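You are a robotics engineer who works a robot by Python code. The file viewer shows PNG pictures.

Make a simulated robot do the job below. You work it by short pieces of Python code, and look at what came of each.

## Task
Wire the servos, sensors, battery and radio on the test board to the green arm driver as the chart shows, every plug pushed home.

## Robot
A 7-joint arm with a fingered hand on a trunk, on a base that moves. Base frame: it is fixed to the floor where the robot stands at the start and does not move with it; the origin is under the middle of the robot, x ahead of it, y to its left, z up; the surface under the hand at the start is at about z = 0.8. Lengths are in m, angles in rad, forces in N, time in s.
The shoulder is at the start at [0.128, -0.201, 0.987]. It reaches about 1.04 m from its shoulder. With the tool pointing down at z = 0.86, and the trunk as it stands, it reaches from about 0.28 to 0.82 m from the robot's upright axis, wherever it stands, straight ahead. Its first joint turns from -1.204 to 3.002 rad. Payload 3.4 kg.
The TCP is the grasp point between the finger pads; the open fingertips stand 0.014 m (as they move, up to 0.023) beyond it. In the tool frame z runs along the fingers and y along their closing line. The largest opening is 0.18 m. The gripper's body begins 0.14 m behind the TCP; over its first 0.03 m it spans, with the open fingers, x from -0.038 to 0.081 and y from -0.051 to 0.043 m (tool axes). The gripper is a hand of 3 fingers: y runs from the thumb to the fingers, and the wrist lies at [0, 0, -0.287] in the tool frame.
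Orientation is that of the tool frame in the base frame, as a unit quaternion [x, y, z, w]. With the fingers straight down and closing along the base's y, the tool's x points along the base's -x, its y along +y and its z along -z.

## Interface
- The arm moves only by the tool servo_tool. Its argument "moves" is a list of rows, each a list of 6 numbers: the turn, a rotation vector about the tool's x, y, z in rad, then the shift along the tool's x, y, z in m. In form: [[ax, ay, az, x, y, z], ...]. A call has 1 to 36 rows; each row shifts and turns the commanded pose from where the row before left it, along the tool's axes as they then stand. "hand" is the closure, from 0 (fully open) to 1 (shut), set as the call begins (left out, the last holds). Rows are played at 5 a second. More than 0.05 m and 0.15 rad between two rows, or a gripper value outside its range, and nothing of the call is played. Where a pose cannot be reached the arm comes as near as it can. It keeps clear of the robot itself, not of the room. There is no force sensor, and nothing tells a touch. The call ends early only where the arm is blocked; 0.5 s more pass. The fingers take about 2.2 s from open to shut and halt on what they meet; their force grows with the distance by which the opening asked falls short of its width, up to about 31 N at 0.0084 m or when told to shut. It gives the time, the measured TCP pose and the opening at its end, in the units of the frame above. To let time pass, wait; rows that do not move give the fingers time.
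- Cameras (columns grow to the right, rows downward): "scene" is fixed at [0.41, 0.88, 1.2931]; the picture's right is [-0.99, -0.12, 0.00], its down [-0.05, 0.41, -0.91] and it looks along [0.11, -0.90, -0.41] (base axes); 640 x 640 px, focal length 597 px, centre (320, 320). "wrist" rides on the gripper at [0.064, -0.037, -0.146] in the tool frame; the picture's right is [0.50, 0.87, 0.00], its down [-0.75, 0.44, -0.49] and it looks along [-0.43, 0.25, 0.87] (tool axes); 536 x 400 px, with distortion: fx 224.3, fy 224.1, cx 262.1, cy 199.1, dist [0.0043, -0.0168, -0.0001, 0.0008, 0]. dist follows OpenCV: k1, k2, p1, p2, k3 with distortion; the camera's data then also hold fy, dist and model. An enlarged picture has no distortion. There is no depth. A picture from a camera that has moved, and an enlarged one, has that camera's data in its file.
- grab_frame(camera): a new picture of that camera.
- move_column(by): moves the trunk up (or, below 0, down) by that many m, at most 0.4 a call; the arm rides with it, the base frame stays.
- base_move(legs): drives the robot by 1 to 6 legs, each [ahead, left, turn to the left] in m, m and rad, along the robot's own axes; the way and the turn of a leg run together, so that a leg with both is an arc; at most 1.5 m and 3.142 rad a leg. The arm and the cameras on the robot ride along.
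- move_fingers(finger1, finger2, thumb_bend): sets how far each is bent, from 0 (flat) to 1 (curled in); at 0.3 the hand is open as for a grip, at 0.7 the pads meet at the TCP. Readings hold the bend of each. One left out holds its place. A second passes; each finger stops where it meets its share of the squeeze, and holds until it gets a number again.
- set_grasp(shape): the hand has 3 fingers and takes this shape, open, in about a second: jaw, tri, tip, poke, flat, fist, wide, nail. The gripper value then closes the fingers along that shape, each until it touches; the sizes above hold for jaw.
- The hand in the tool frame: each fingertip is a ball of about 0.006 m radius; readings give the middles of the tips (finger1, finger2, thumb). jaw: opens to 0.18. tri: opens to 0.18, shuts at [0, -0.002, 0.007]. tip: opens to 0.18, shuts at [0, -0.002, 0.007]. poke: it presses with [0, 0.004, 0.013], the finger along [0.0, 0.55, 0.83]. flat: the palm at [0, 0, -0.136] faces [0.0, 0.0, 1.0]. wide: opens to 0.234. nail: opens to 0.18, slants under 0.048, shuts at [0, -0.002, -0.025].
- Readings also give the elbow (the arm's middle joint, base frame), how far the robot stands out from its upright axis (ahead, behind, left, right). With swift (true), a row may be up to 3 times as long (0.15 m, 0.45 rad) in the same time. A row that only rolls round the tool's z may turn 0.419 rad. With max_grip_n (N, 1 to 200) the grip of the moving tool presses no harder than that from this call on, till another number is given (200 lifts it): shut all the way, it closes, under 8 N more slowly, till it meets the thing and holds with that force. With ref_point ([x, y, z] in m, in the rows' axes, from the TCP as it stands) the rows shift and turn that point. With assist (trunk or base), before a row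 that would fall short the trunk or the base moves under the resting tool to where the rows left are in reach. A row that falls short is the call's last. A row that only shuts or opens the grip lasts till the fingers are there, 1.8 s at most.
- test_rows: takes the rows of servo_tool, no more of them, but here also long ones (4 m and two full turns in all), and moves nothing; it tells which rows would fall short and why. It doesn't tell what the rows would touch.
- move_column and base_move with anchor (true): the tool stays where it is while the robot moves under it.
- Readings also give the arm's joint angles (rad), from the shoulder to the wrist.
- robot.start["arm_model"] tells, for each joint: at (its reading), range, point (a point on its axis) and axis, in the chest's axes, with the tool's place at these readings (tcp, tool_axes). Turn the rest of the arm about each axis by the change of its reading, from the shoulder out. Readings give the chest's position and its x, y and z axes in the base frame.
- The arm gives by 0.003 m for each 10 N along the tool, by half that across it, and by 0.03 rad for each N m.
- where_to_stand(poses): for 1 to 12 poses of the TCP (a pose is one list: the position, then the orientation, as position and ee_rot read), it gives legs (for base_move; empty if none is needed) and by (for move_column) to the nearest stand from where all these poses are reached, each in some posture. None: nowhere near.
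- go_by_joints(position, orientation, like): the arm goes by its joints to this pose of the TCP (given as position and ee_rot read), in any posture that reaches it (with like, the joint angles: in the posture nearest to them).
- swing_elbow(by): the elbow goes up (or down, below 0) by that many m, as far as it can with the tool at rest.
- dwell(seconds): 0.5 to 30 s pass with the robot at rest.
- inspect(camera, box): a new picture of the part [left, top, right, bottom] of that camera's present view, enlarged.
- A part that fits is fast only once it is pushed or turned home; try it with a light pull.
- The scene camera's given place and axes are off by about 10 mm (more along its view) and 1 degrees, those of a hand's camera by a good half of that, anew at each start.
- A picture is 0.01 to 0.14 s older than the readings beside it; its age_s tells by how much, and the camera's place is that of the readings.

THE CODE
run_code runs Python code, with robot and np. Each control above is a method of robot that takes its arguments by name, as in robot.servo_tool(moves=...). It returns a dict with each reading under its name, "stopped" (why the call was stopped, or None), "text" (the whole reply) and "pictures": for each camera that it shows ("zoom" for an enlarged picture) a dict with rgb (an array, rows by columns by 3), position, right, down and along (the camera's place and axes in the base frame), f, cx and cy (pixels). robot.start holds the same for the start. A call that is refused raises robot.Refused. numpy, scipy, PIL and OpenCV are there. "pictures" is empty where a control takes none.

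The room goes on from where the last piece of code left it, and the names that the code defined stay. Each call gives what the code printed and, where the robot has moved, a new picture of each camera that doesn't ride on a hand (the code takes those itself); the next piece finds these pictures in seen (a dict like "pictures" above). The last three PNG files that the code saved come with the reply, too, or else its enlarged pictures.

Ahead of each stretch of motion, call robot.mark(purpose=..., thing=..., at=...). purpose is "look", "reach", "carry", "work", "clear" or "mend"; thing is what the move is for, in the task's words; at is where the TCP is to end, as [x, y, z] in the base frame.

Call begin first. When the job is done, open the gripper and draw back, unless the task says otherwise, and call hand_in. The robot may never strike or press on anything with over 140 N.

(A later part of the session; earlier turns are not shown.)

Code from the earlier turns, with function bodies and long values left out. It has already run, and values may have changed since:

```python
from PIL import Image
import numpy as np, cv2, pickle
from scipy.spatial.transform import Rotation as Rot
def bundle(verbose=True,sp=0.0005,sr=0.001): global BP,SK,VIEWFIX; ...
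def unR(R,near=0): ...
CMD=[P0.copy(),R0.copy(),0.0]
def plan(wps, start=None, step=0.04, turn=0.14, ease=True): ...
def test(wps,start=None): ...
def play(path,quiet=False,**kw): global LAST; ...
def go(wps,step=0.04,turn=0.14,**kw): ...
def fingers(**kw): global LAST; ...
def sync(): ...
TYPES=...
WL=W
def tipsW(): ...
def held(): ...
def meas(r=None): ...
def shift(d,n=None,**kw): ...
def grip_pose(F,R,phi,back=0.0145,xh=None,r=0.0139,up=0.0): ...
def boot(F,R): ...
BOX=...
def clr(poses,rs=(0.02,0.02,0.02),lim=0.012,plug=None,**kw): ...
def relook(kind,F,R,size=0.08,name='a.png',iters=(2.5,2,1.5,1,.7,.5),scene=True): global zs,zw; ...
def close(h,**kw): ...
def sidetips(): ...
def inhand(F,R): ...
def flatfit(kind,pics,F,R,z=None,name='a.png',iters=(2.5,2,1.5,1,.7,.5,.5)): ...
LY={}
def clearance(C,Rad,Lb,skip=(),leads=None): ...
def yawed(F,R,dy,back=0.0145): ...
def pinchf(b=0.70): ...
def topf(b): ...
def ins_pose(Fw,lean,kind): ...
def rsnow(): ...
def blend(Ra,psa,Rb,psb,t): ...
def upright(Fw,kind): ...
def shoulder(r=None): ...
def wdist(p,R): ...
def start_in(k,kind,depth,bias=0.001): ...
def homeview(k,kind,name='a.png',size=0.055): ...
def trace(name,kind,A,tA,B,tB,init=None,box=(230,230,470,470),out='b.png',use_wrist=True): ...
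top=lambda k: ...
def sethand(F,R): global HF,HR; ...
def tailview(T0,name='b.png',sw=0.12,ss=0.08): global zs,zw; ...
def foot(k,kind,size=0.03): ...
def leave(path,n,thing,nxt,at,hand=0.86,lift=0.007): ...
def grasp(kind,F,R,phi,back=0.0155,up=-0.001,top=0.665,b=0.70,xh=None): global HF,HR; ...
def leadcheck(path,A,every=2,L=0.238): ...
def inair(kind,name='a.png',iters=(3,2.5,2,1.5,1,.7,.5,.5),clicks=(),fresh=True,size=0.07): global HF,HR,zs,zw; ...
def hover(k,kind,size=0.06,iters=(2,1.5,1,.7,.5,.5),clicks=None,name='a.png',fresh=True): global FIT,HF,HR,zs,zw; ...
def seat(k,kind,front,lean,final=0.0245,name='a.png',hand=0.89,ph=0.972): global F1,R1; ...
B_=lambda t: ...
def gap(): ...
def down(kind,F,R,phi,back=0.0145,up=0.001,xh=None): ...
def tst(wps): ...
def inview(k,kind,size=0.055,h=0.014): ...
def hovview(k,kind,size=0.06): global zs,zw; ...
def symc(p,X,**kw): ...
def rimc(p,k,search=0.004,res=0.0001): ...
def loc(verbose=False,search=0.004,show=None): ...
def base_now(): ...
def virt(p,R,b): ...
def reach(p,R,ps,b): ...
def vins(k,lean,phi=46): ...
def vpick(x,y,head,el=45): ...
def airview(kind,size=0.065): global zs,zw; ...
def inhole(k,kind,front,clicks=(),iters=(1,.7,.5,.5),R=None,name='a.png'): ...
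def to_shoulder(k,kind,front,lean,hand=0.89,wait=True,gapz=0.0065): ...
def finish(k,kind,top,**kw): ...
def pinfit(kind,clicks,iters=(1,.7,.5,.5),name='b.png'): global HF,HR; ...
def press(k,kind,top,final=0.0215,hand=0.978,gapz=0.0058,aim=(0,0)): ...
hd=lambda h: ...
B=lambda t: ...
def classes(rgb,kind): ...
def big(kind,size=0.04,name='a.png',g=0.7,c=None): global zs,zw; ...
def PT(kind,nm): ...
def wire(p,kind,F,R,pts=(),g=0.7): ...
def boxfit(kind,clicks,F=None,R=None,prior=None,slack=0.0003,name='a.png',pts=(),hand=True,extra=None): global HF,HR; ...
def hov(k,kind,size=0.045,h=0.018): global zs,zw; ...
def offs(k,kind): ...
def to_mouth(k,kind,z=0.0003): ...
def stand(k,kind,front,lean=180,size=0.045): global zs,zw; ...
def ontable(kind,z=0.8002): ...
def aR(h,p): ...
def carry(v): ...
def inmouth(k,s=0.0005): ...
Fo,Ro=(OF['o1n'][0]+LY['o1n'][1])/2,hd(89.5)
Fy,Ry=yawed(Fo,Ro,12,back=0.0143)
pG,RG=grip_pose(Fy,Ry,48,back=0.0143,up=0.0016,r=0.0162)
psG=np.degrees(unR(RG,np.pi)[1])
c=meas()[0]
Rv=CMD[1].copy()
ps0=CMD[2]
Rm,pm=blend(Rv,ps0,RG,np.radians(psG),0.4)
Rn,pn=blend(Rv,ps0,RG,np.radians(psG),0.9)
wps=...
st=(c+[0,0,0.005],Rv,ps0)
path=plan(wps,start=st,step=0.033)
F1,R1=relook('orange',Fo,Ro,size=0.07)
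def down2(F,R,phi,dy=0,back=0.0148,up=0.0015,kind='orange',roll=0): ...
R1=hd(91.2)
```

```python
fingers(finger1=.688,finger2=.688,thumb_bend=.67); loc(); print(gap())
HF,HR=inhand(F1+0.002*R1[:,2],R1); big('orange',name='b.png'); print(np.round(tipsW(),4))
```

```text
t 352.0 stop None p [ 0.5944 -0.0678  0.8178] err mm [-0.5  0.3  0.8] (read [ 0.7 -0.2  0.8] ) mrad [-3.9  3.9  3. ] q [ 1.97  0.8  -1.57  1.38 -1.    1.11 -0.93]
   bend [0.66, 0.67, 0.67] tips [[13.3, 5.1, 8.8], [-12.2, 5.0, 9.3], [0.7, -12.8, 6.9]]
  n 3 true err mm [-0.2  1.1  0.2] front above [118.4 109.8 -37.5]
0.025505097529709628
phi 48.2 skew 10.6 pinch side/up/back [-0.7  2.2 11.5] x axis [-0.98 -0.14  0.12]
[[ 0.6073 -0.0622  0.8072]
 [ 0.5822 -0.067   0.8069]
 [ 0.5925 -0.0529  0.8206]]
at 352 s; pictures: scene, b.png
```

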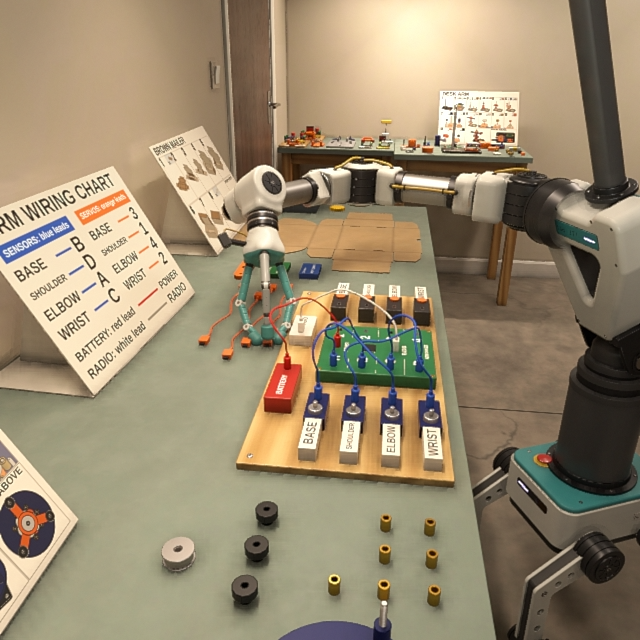

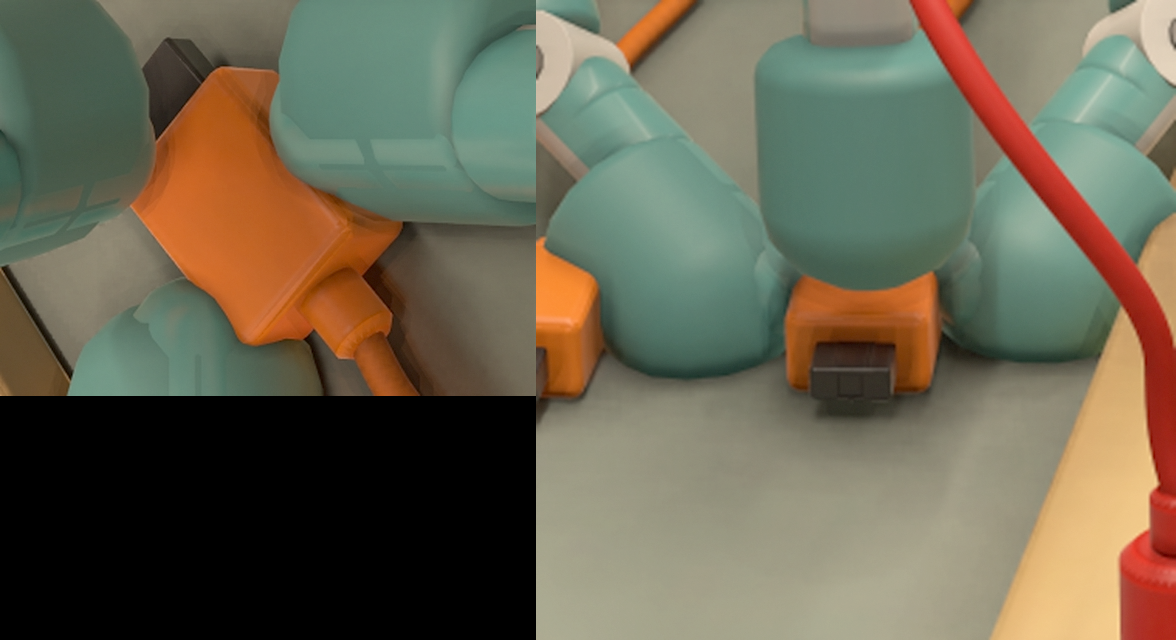

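```python
F6,R6=boxfit('orange',[('w','ft1',(219,68)),('w','fb1',(274,71)),('w','ft2',(132,205)),('w','rt1',(350,217)),('w','rb1',(403,225)),('w','rt2',(245,344)),('w','rb2',(305,338)),('w','B',(373,342)),('s','ft1',(250,312)),('s','ft2',(401,317)),('s','fb1',(253,388)),('s','fb2',(396,393)),('s',[0,0,0.008],(315,383))],F=F1+0.002*R1[:,2],R=R1,prior=ontable('orange'))
pI,RI=ins_pose(SK['sBASE']+[0,0,0.013],180,'orange'); psI=np.degrees(unR(RI,np.radians(270))[1]); print(pI,psI)
print(clr([(pI-[0,0,0.008],RI)],rs=rsnow(),skip=('o1n',)))
```

```text
res mm [0.2 0.1 1.  0.8 0.4 0.9 0.6 0.6 0.7 1.  0.7 0.7 0.7] off [-0.1 -0.2  0.3] F [ 0.593  -0.0518  0.8048] head 95.9 pitch 1.5 x [-0.994 -0.103 -0.041]
phi 46.6 skew 5.9 pinch side/up/back [ 0.3  1.8 12.9] x axis [-0.99 -0.05  0.1 ]
roll -7.9
[ 0.4619 -0.1618  0.8709] 268.88515858501194
{'servo': (1.0, 'f2.0', 0)}
at 352 s; pictures: a.png
```

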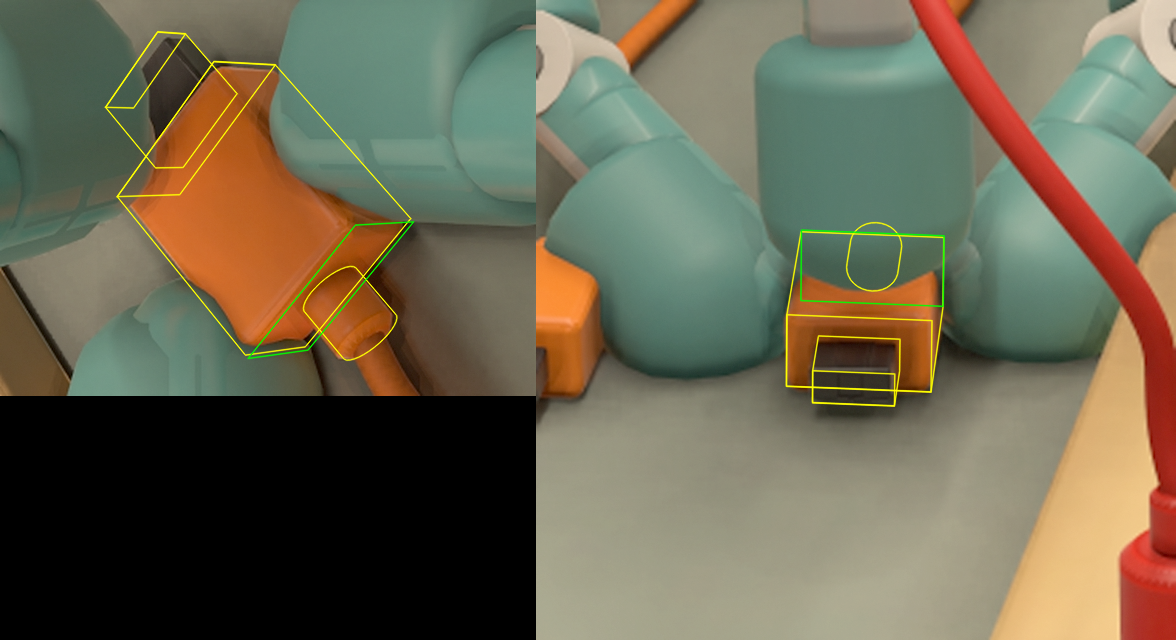

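```python
o1n=LY.pop('o1n'); sync(); c=CMD[0].copy(); Rc=CMD[1].copy(); pc=np.degrees(CMD[2])
Rm,pm=blend(Rc,CMD[2],RI,np.radians(psI),0.22); Rn,pn=blend(Rc,CMD[2],RI,np.radians(psI),0.62); Ro_,po=blend(Rc,CMD[2],RI,np.radians(psI),0.95)
wps=[(c+[0.002,-0.002,0.025],Rc,pc),(np.array([0.586,-0.092,0.885]),Rm,pm),(np.array([0.53,-0.135,0.912]),Rn,pn),(pI+[0.008,0.002,0.036],Ro_,po),(pI+[0,0,0.018],RI,psI)]
path=plan(wps,step=0.025,turn=0.12); print(len(path),test(wps+[(pI,RI,psI)]),clr(path[1:],rs=rsnow(),plug='orange'))
T=np.array([0.596,-0.305,0.8045]); print([round(np.linalg.norm(boot(p[0]+p[1]@HF,p[1]@HR)[0]-T),3) for p in path])
```

```text
20 (6, 'every row is in reach') {}
[np.float64(0.228), np.float64(0.226), np.float64(0.223), np.float64(0.219), np.float64(0.216), np.float64(0.213), np.float64(0.21), np.float64(0.207), np.float64(0.205), np.float64(0.204), np.float64(0.203), np.float64(0.202), np.float64(0.202), np.float64(0.203), np.float64(0.204), np.float64(0.206), np.float64(0.209), np.float64(0.212), np.float64(0.213), np.float64(0.21)]
at 352 s; pictures: scene
```

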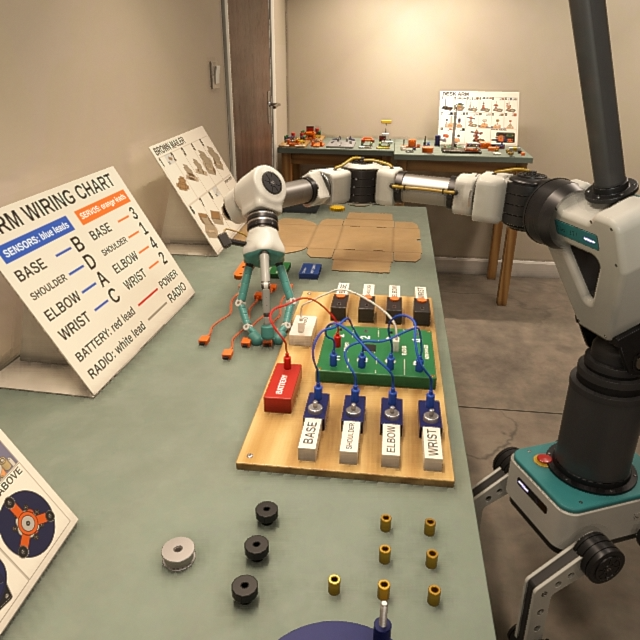

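```python
robot.mark(purpose='carry',thing='orange lead to the BASE servo',at=pI.tolist())
play(path[:3],quiet=True); print(gap())
if gap()>0.0215:
    play(path[3:]); airview('orange'); big('orange',name='b.png')
```

```text
0.024922680433693323
t 357.2 stop None p [ 0.4633 -0.1625  0.8882] err mm [ 1.4 -0.7 -0.7] (read [ 1.  -2.1 -0.5] ) mrad [-5.7  2.2 -0.6] q [ 2.6   0.38 -1.82  2.11 -1.71  1.77 -1.14]
   bend [0.66, 0.66, 0.67] tips [[12.7, 5.8, 10.8], [-12.8, 6.9, 8.9], [0.7, -12.8, 6.9]]
  n 3 true err mm [ 0.2 -0.7 -1.4] front above [ 0.2 -0.8 29.5]
gap 25.6
at 357 s; pictures: scene, a.png, b.png
```

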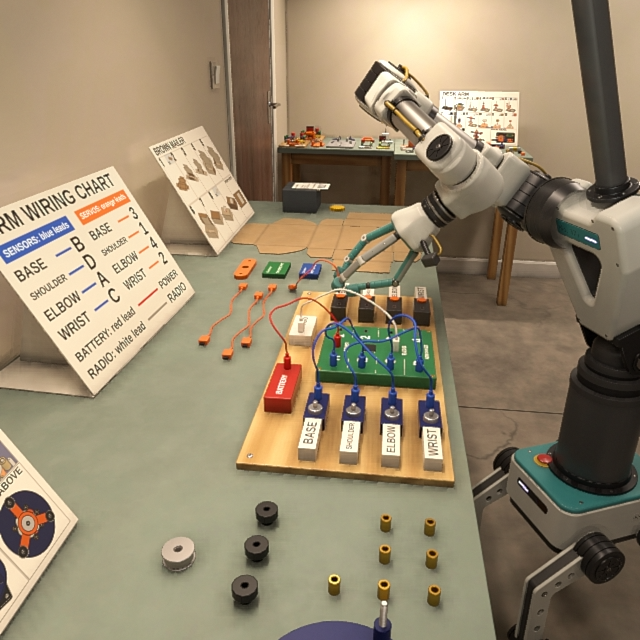

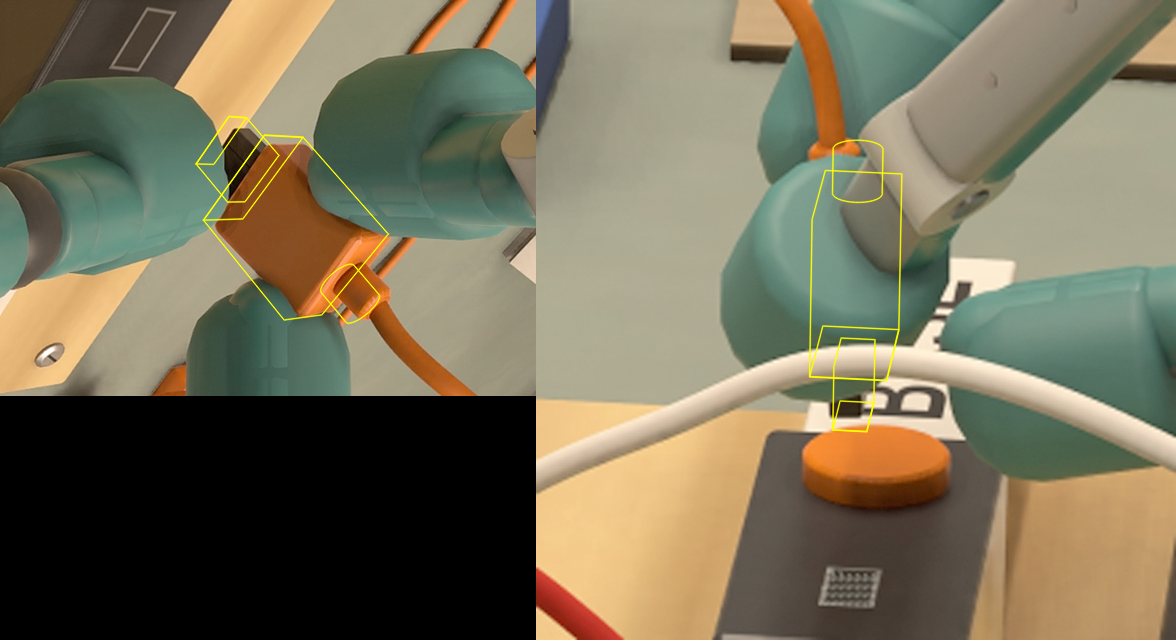

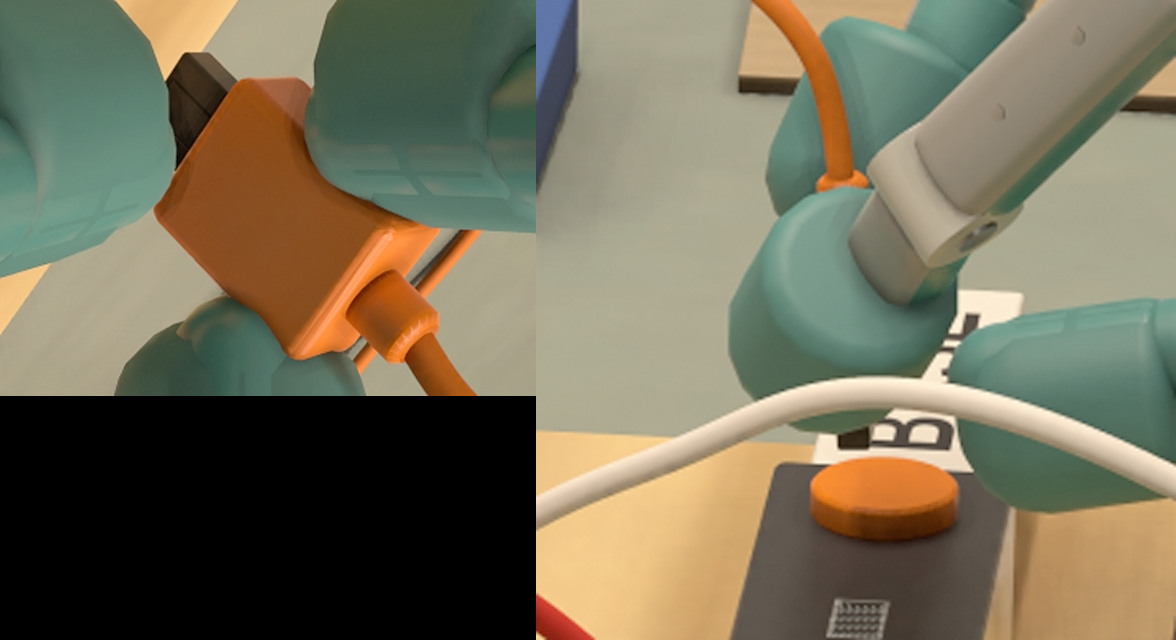

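```python
F6,R6=boxfit('orange',[('w','ft1',(241,79)),('w','fb1',(303,79)),('w','ft2',(154,211)),('w','rt1',(387,228)),('w','rt2',(293,359)),('w','rb2',(352,349)),('w','B',(421,344)),('w',[-0.0038,0,0.008],(199,54)),('s','B',(306,179)),('s',[-0.0038,0,0.008],(317,448))],name='c.png')
offs('sBASE','orange'); sync(); pI,RI=ins_pose(SK['sBASE']+[0,0,0.013],180,'orange'); print(clr([(pI-[0,0,0.008],RI)],rs=rsnow()))
```

```text
res mm [0.2 0.4 0.4 0.5 0.6 0.3 0.5 0.8 0.4 0.7] off [-0.  -0.1  0.2] F [ 0.4754 -0.1641  0.8723] head -129.2 pitch 86.3 x [ 0.016 -0.999  0.049]
phi 48.6 skew 3.2 pinch side/up/back [-0.3  2.3 12.8] x axis [-0.99  0.01  0.1 ]
roll -7.6
tip [ 1.4 -1.8 22. ] top leans [2.3 2.9] yaw 2.3
{'servo': (-1.0, 'f2.1', 0)}
at 357 s; pictures: c.png
```

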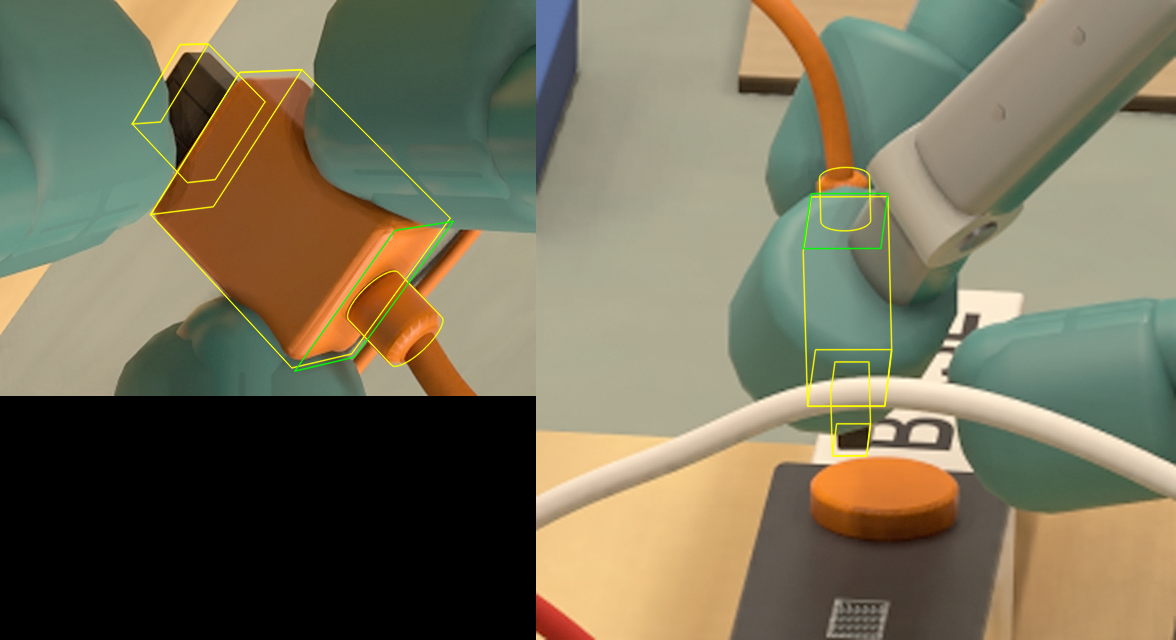

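```python
def hover_pose(k,kind,lean,tilt=0,h=0.005):
    nl=TYPES[kind]['nl']; p,R=ins_pose(SK[k]+[0,0,nl+h],lean,kind); tip=SK[k]+[0,0,h]
    l=np.radians(lean); Q=Rot.from_rotvec(np.radians(tilt)*np.array([np.sin(l),-np.cos(l),0])).as_matrix()   # top goes away from the hand's side
    return tip+Q@(p-tip),Q@R
pI,RI=hover_pose('sBASE','orange',180,3); print(-np.degrees((RI@HR)[:2,2]),clr([(pI-[0,0,0.008],RI)],rs=rsnow()))
go([(pI,RI)],step=0.008); loc(); hov('sBASE','orange')
```

```text
[ 2.9984 -0.    ] {'servo': (1.3, 'f2.0', 0)}
t 358.5 stop None p [ 0.4612 -0.1613  0.8709] err mm [0.2 0.  0.2] (read [ 0.3  1.8 -1. ] ) mrad [ 6.4 -2.5  5.5] q [ 2.59  0.39 -1.83  2.12 -1.72  1.74 -1.06]
   bend [0.66, 0.66, 0.67] tips [[12.7, 5.8, 10.8], [-12.8, 6.9, 8.9], [0.7, -12.8, 6.9]]
  n 3 true err mm [0.7 0.3 0.4] front above [ 1.1  0.5 13.4]
tip [0.7 0.6 5.4] top leans [ 2.9 -0.3] yaw 0.4
at 359 s; pictures: scene, a.png, b.png
```

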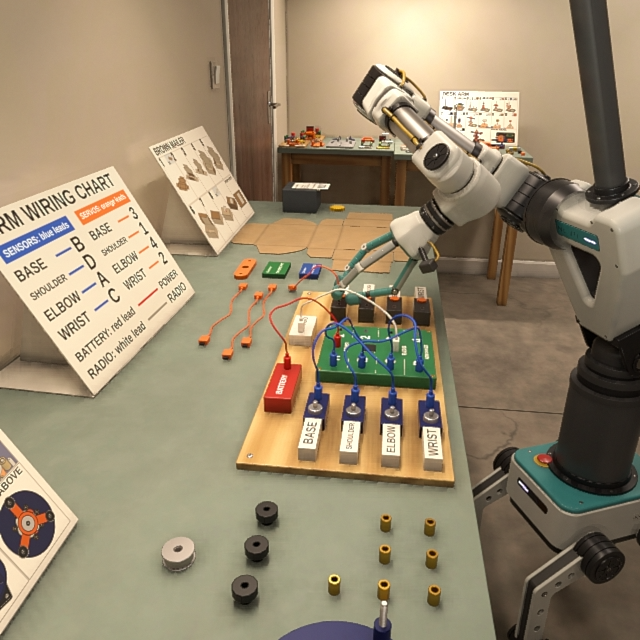

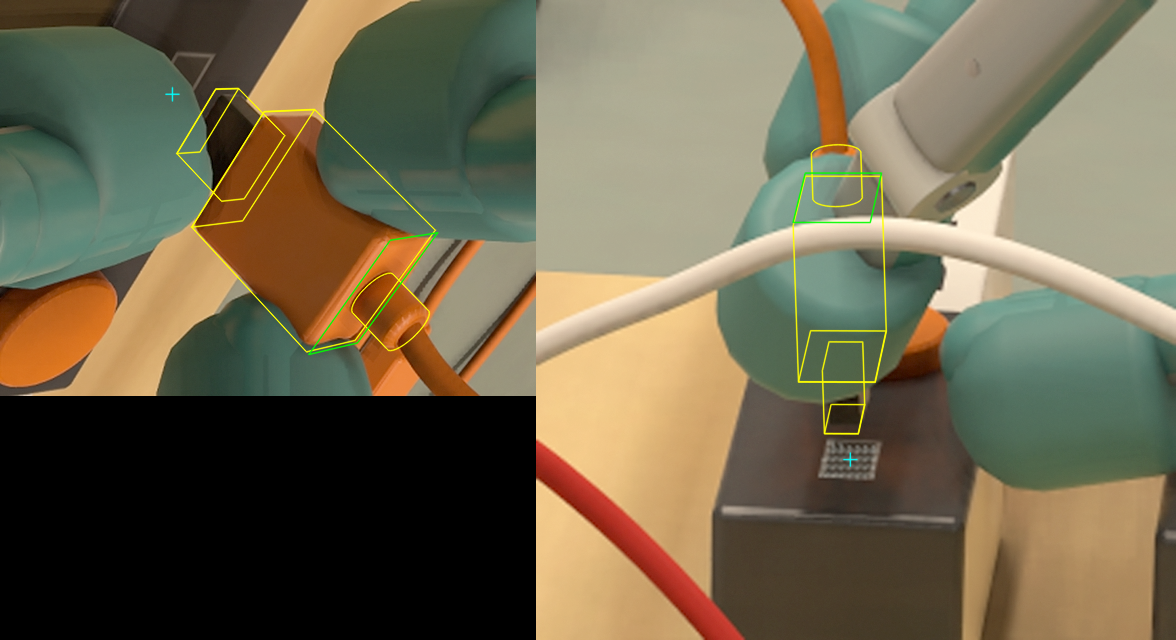

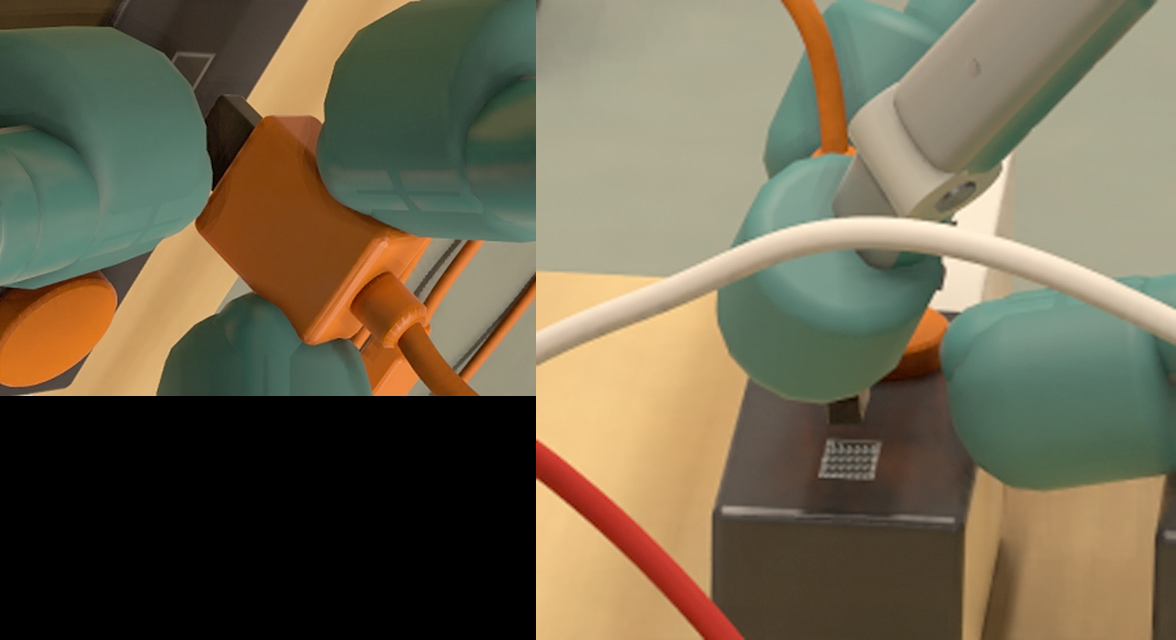

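```python
HF=HF+meas()[1].T@np.array([-0.0004,0,0.0002])
robot.mark(purpose='work',thing='orange plug into the BASE servo',at=(SK['sBASE']+[0,0,0.033]).tolist())
to_mouth('sBASE','orange',z=0.0)
```

```text
t 359.3 stop None p [ 0.4613 -0.1611  0.8666] err mm [-0.   0.4  1.1] (read [ 0.2 -0.2  0.5] ) mrad [-0.6  1.2 -1.5] q [ 2.58  0.38 -1.83  2.12 -1.73  1.74 -1.04]
   bend [0.66, 0.66, 0.67] tips [[12.7, 5.8, 10.8], [-12.8, 6.9, 8.9], [0.7, -12.8, 6.9]]
  n 2 true err mm [0.2 0.1 0.6] front above [0.6 0.1 8.6]
tip [0.2 0.1 0.6] top leans [ 3.  -0.2] yaw 0.4
at 359 s; pictures: scene, a.png, b.png
```

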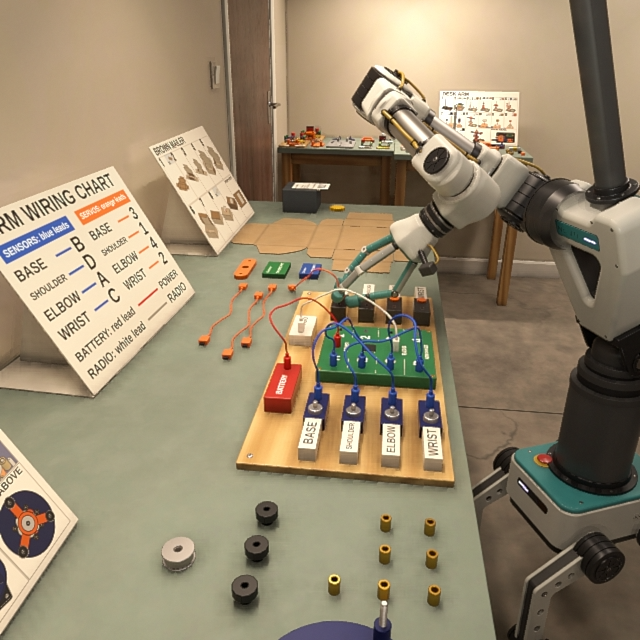

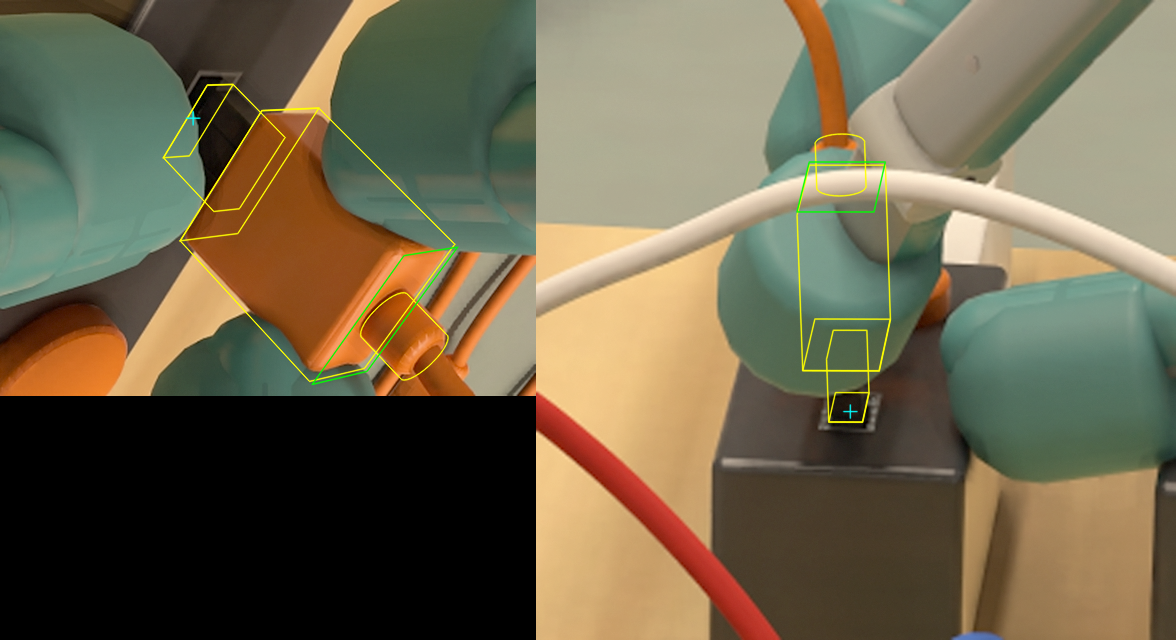

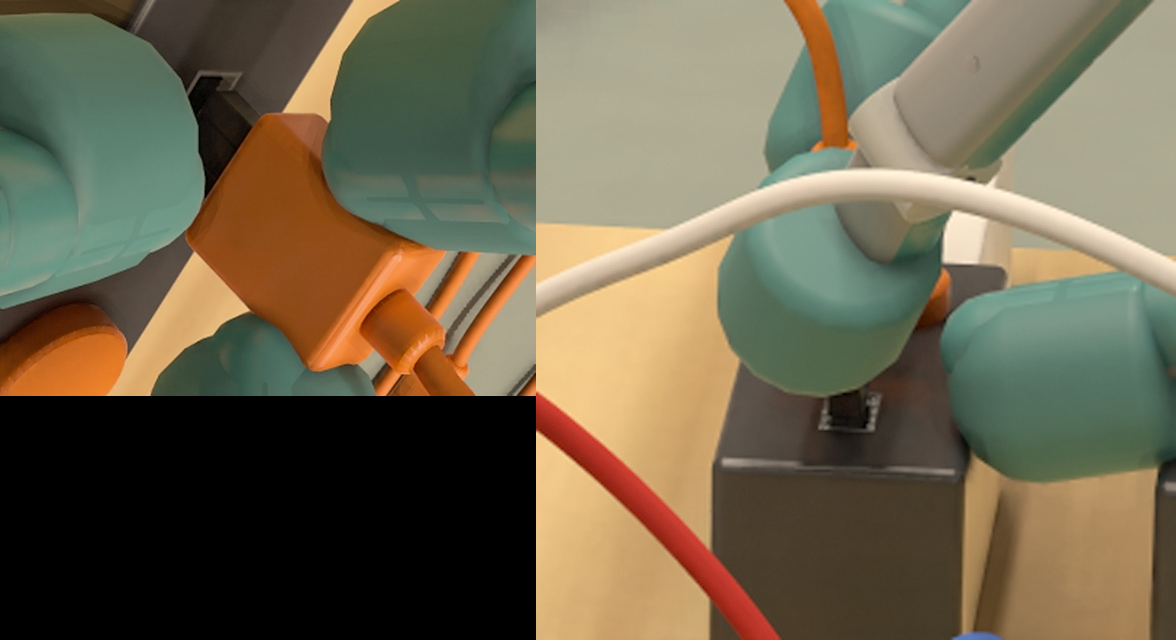

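```python
shift([0.0002,0,-0.007],3); loc(); hov('sBASE','orange',size=0.04,h=0.012); print(gap())
```

```text
t 360.4 stop None p [ 0.4606 -0.1623  0.8602] err mm [-1.  -0.8  1.7] (read [-1.5 -0.8  2.2] ) mrad [ 1.1  0.9 -3.4] q [ 2.57  0.38 -1.84  2.13 -1.74  1.74 -1.03]
   bend [0.66, 0.67, 0.68] tips [[10.9, 7.8, 9.8], [-11.3, 7.6, 8.1], [0.2, -11.0, 7.8]]
  n 2 true err mm [-1.5 -0.2  1. ] front above [-0.9 -0.2  1.9]
tip [-1.3 -0.2 -6. ] top leans [ 3.  -0.4] yaw 0.3
0.022265893200139084
at 360 s; pictures: scene, a.png, b.png
```

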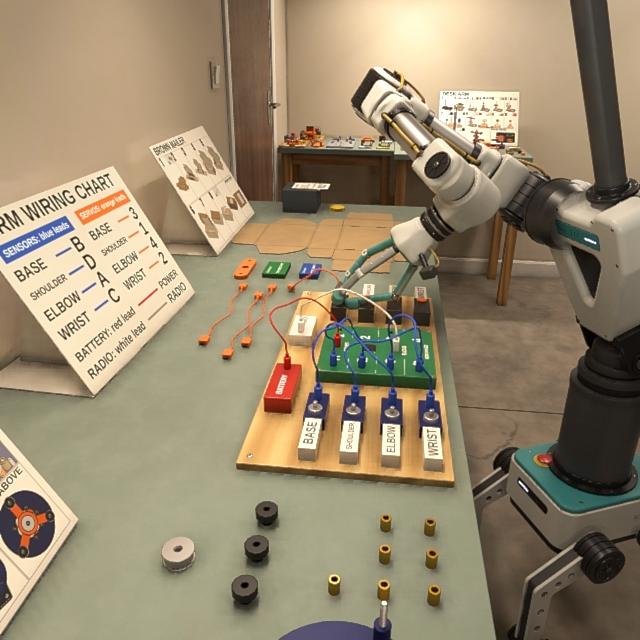

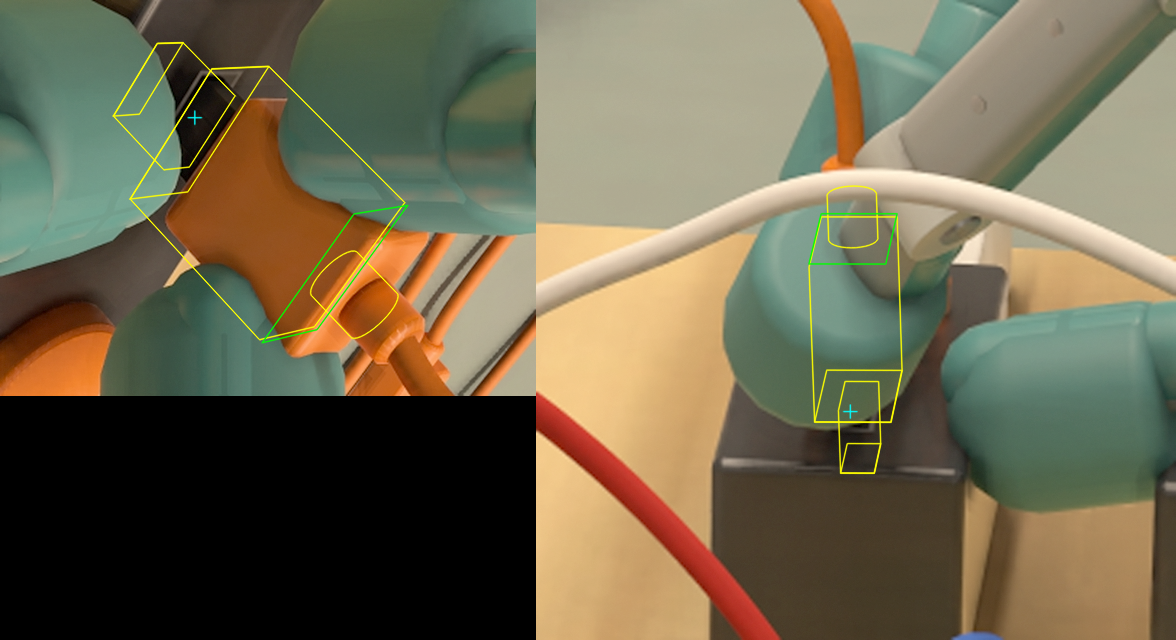

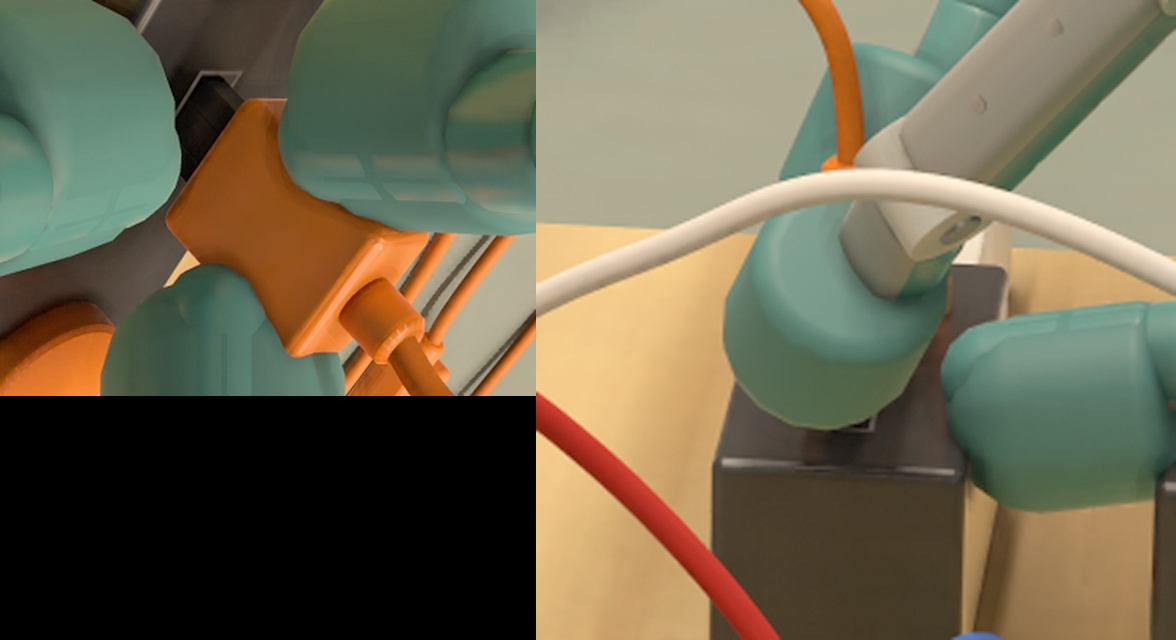

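```python
Fs=SK['sBASE']+[0,0,0.0055]
F6,R6=boxfit('orange',[('w','ft1',(247,100)),('w','ft2',(166,220)),('w','rt1',(378,232)),('w','rt2',(291,356)),('w','B',(407,341)),('s','B',(309,165))],F=Fs,R=held()[1],prior=inmouth('sBASE',0.0004),name='c.png')
offs('sBASE','orange'); print((F6-SK['sBASE'])*1e3, np.round((tipsW()-F6)@R6*1e3,1))
```

```text
res mm [0.4 0.  0.5 0.4 0.4 0.2] off [ 0.1 -0.1  0.2] F [ 0.474  -0.1629  0.8478] head -176.7 pitch 88.2 x [-0.022 -1.     0.002]
phi 47.1 skew 2.9 pinch side/up/back [-0.6  2.5 10.7] x axis [-1.    0.02  0.09]
roll -7.2
tip [ 0.1 -0.2 -2.5] top leans [1.6 0.1] yaw 0.1
[ 0.299  -0.115   5.4006] [[-10.7   0.9  -9.7]
 [ 11.2   4.  -11.9]
 [ -0.5  16.    2.1]]
at 360 s; pictures: c.png
```

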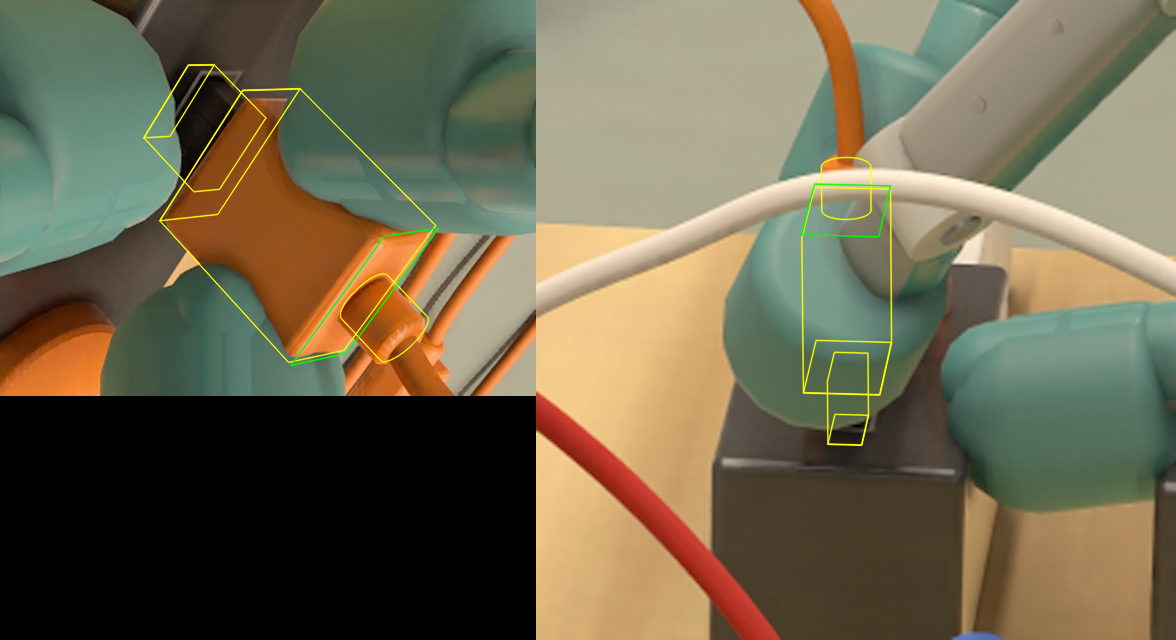

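```python
to_shoulder('sBASE','orange',0.0054,174,hand=0.865); loc(); Fs,Rs=stand('sBASE','orange',0.0054,180)
```

```text
t 362.7 stop None p [ 0.4733 -0.1652  0.8814] err mm [-0.3 -2.4  0. ] (read [ 1.6 -0.1  1.6] ) mrad [ 5.3  2.3 -3.6] q [ 2.37  0.65 -1.69  1.64 -1.22  1.69 -1.66]
   bend [0.64, 0.65, 0.64] tips [[16.1, 10.1, 6.4], [-15.8, 9.0, 7.0], [-0.4, -17.3, 6.5]]
  n 4 true err mm [-0.1 -0.5 -0.5] front above [ 1.6  0.3 20.3]
at 363 s; pictures: scene, a.png, b.png
```

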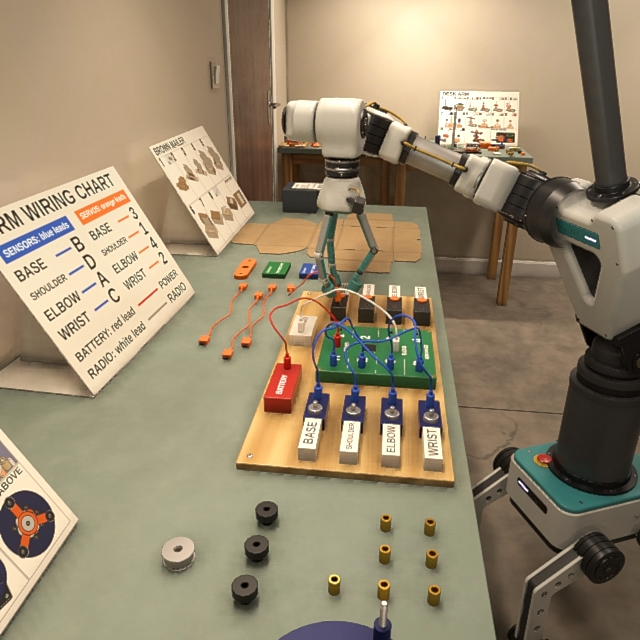

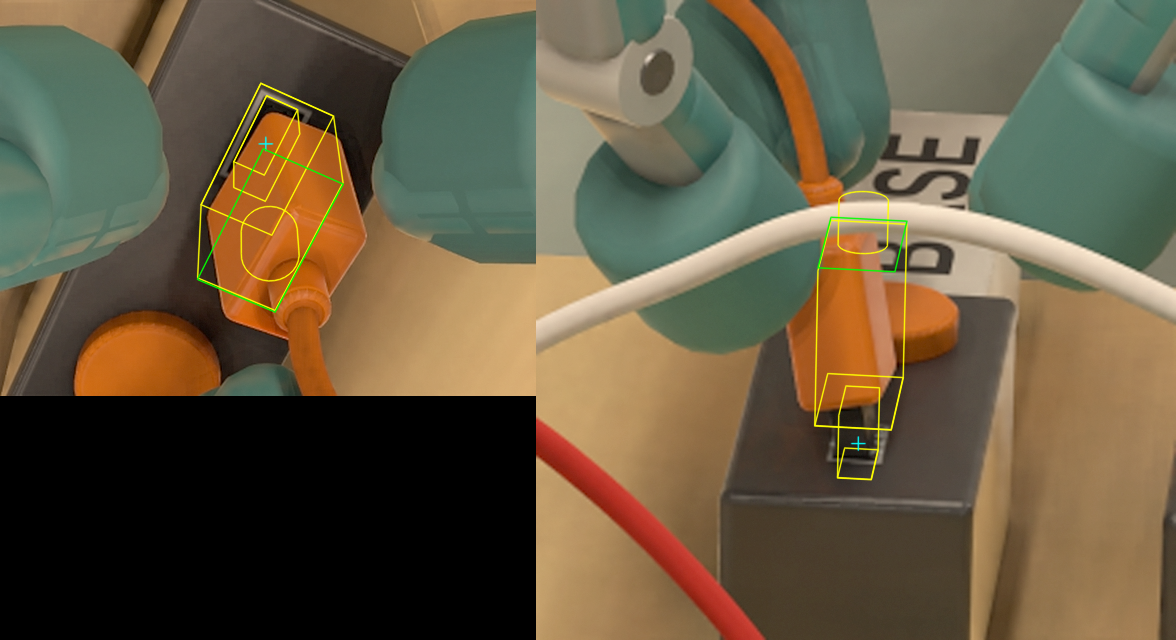

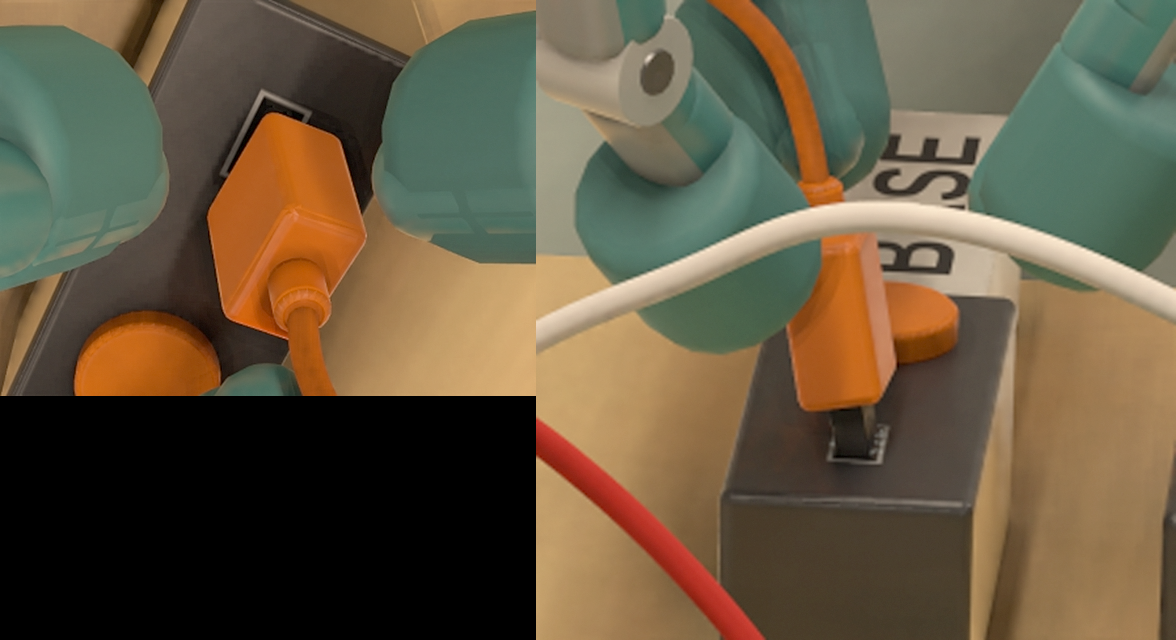

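```python
F6,R6=boxfit('orange',[('w','ft1',(268,113)),('w','ft2',(208,213)),('w','fb1',(338,139)),('w','rt1',(293,212)),('w','rt2',(225,315)),('w','rb1',(367,239)),('w','B',(303,314)),('s','ft1',(342,406)),('s','fb1',(265,409)),('s','ft2',(360,367)),('s','rt1',(321,249)),('s','B',(283,184))],F=Fs,R=Rs,prior=inmouth('sBASE'),hand=False)
def shoulder(k): 
    sh=F6-0.02*R6[:,2]; print('front',(F6-SK[k])*1e3,'shoulder',(sh-SK[k])*1e3,'tips',np.round((tipsW()-SK[k])*1e3,1).tolist(),'tcp',(meas()[0]-SK[k])*1e3); return sh
sh=shoulder('sBASE')
```

```text
res mm [0.6 0.3 0.2 0.4 0.5 0.3 0.3 0.4 0.7 0.3 0.7 0.2] off [-0.1  0.  -0.1] F [ 0.4748 -0.164   0.8485] head 141.8 pitch 77.2 x [-0.086 -0.989 -0.123]
front [ 1.1054 -1.1943  6.0549] shoulder [ 4.5757 -3.9243 25.5614] tips [[11.7, 14.5, 32.1], [7.2, -17.1, 31.3], [-17.3, 1.0, 31.9]] tcp [-0.0899 -0.481  38.3913]
at 363 s; pictures: a.png
```

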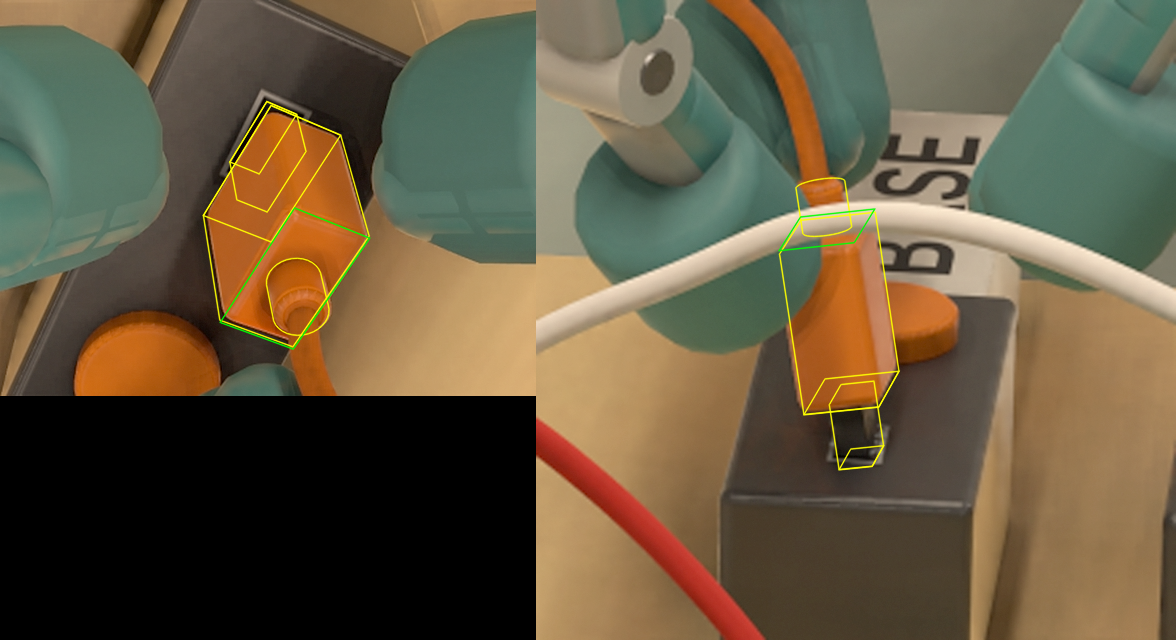

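```python
finish('sBASE','orange',top=SK['sBASE']+[0.004,-0.0033,0.0268],final=0.0225,hand=0.978,aim=(0,0),gapz=0.0062)
```

```text
t 366.2 stop None p [ 0.4734 -0.1629  0.875 ] err mm [-0.2 -0.1 10.1] (read [0.1 0.1 9.1] ) mrad [-3.9 -2.6 -4.6] q [ 2.39  0.65 -1.72  1.65 -1.22  1.66 -1.66]
   bend [0.7, 0.7, 0.69] tips [[5.5, 2.2, 5.2], [-6.9, 1.8, 4.8], [-0.1, -7.3, 6.5]]
  n 4 true err mm [-0.3  0.6  8.9] front above [ 1.4  1.4 13.4]
tcp over socket [-0.3  0.6 31.4]
at 367 s; pictures: scene, a.png, c.png
```

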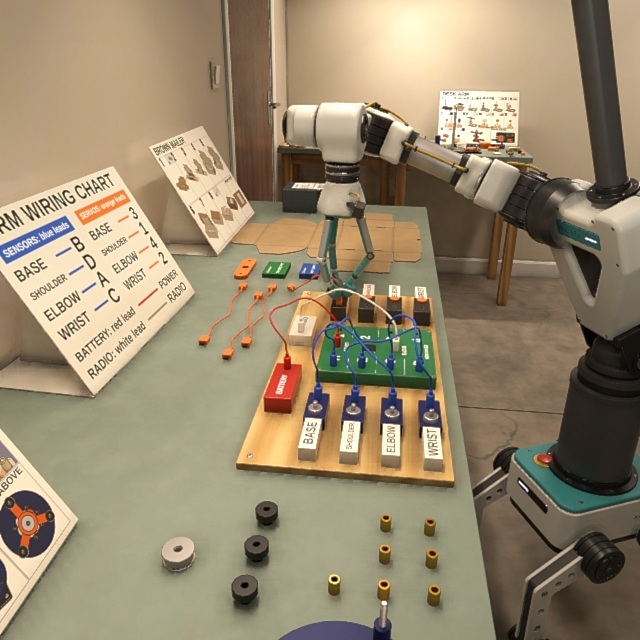

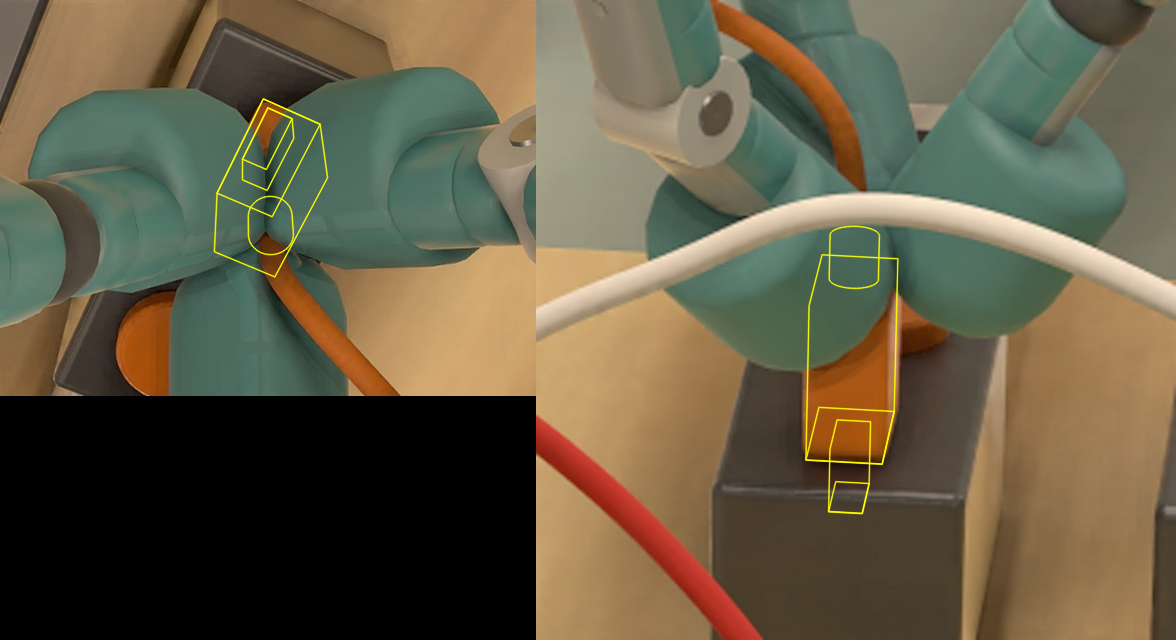

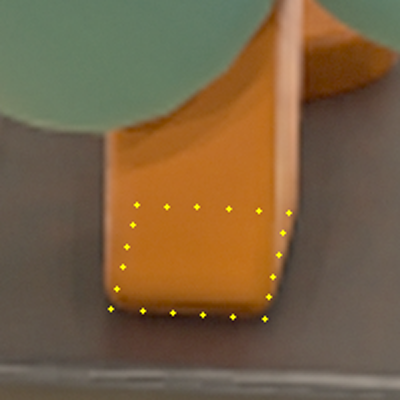

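```python
T0=np.array([0.59,-0.325,0.81]); tailview(T0,'a.png',sw=0.16,ss=0.09); Image.fromarray(cv2.resize(WL['rgb'],(1072,800),interpolation=cv2.INTER_CUBIC)).save('b.png')
```

```text
at 367 s; pictures: a.png, b.png
```

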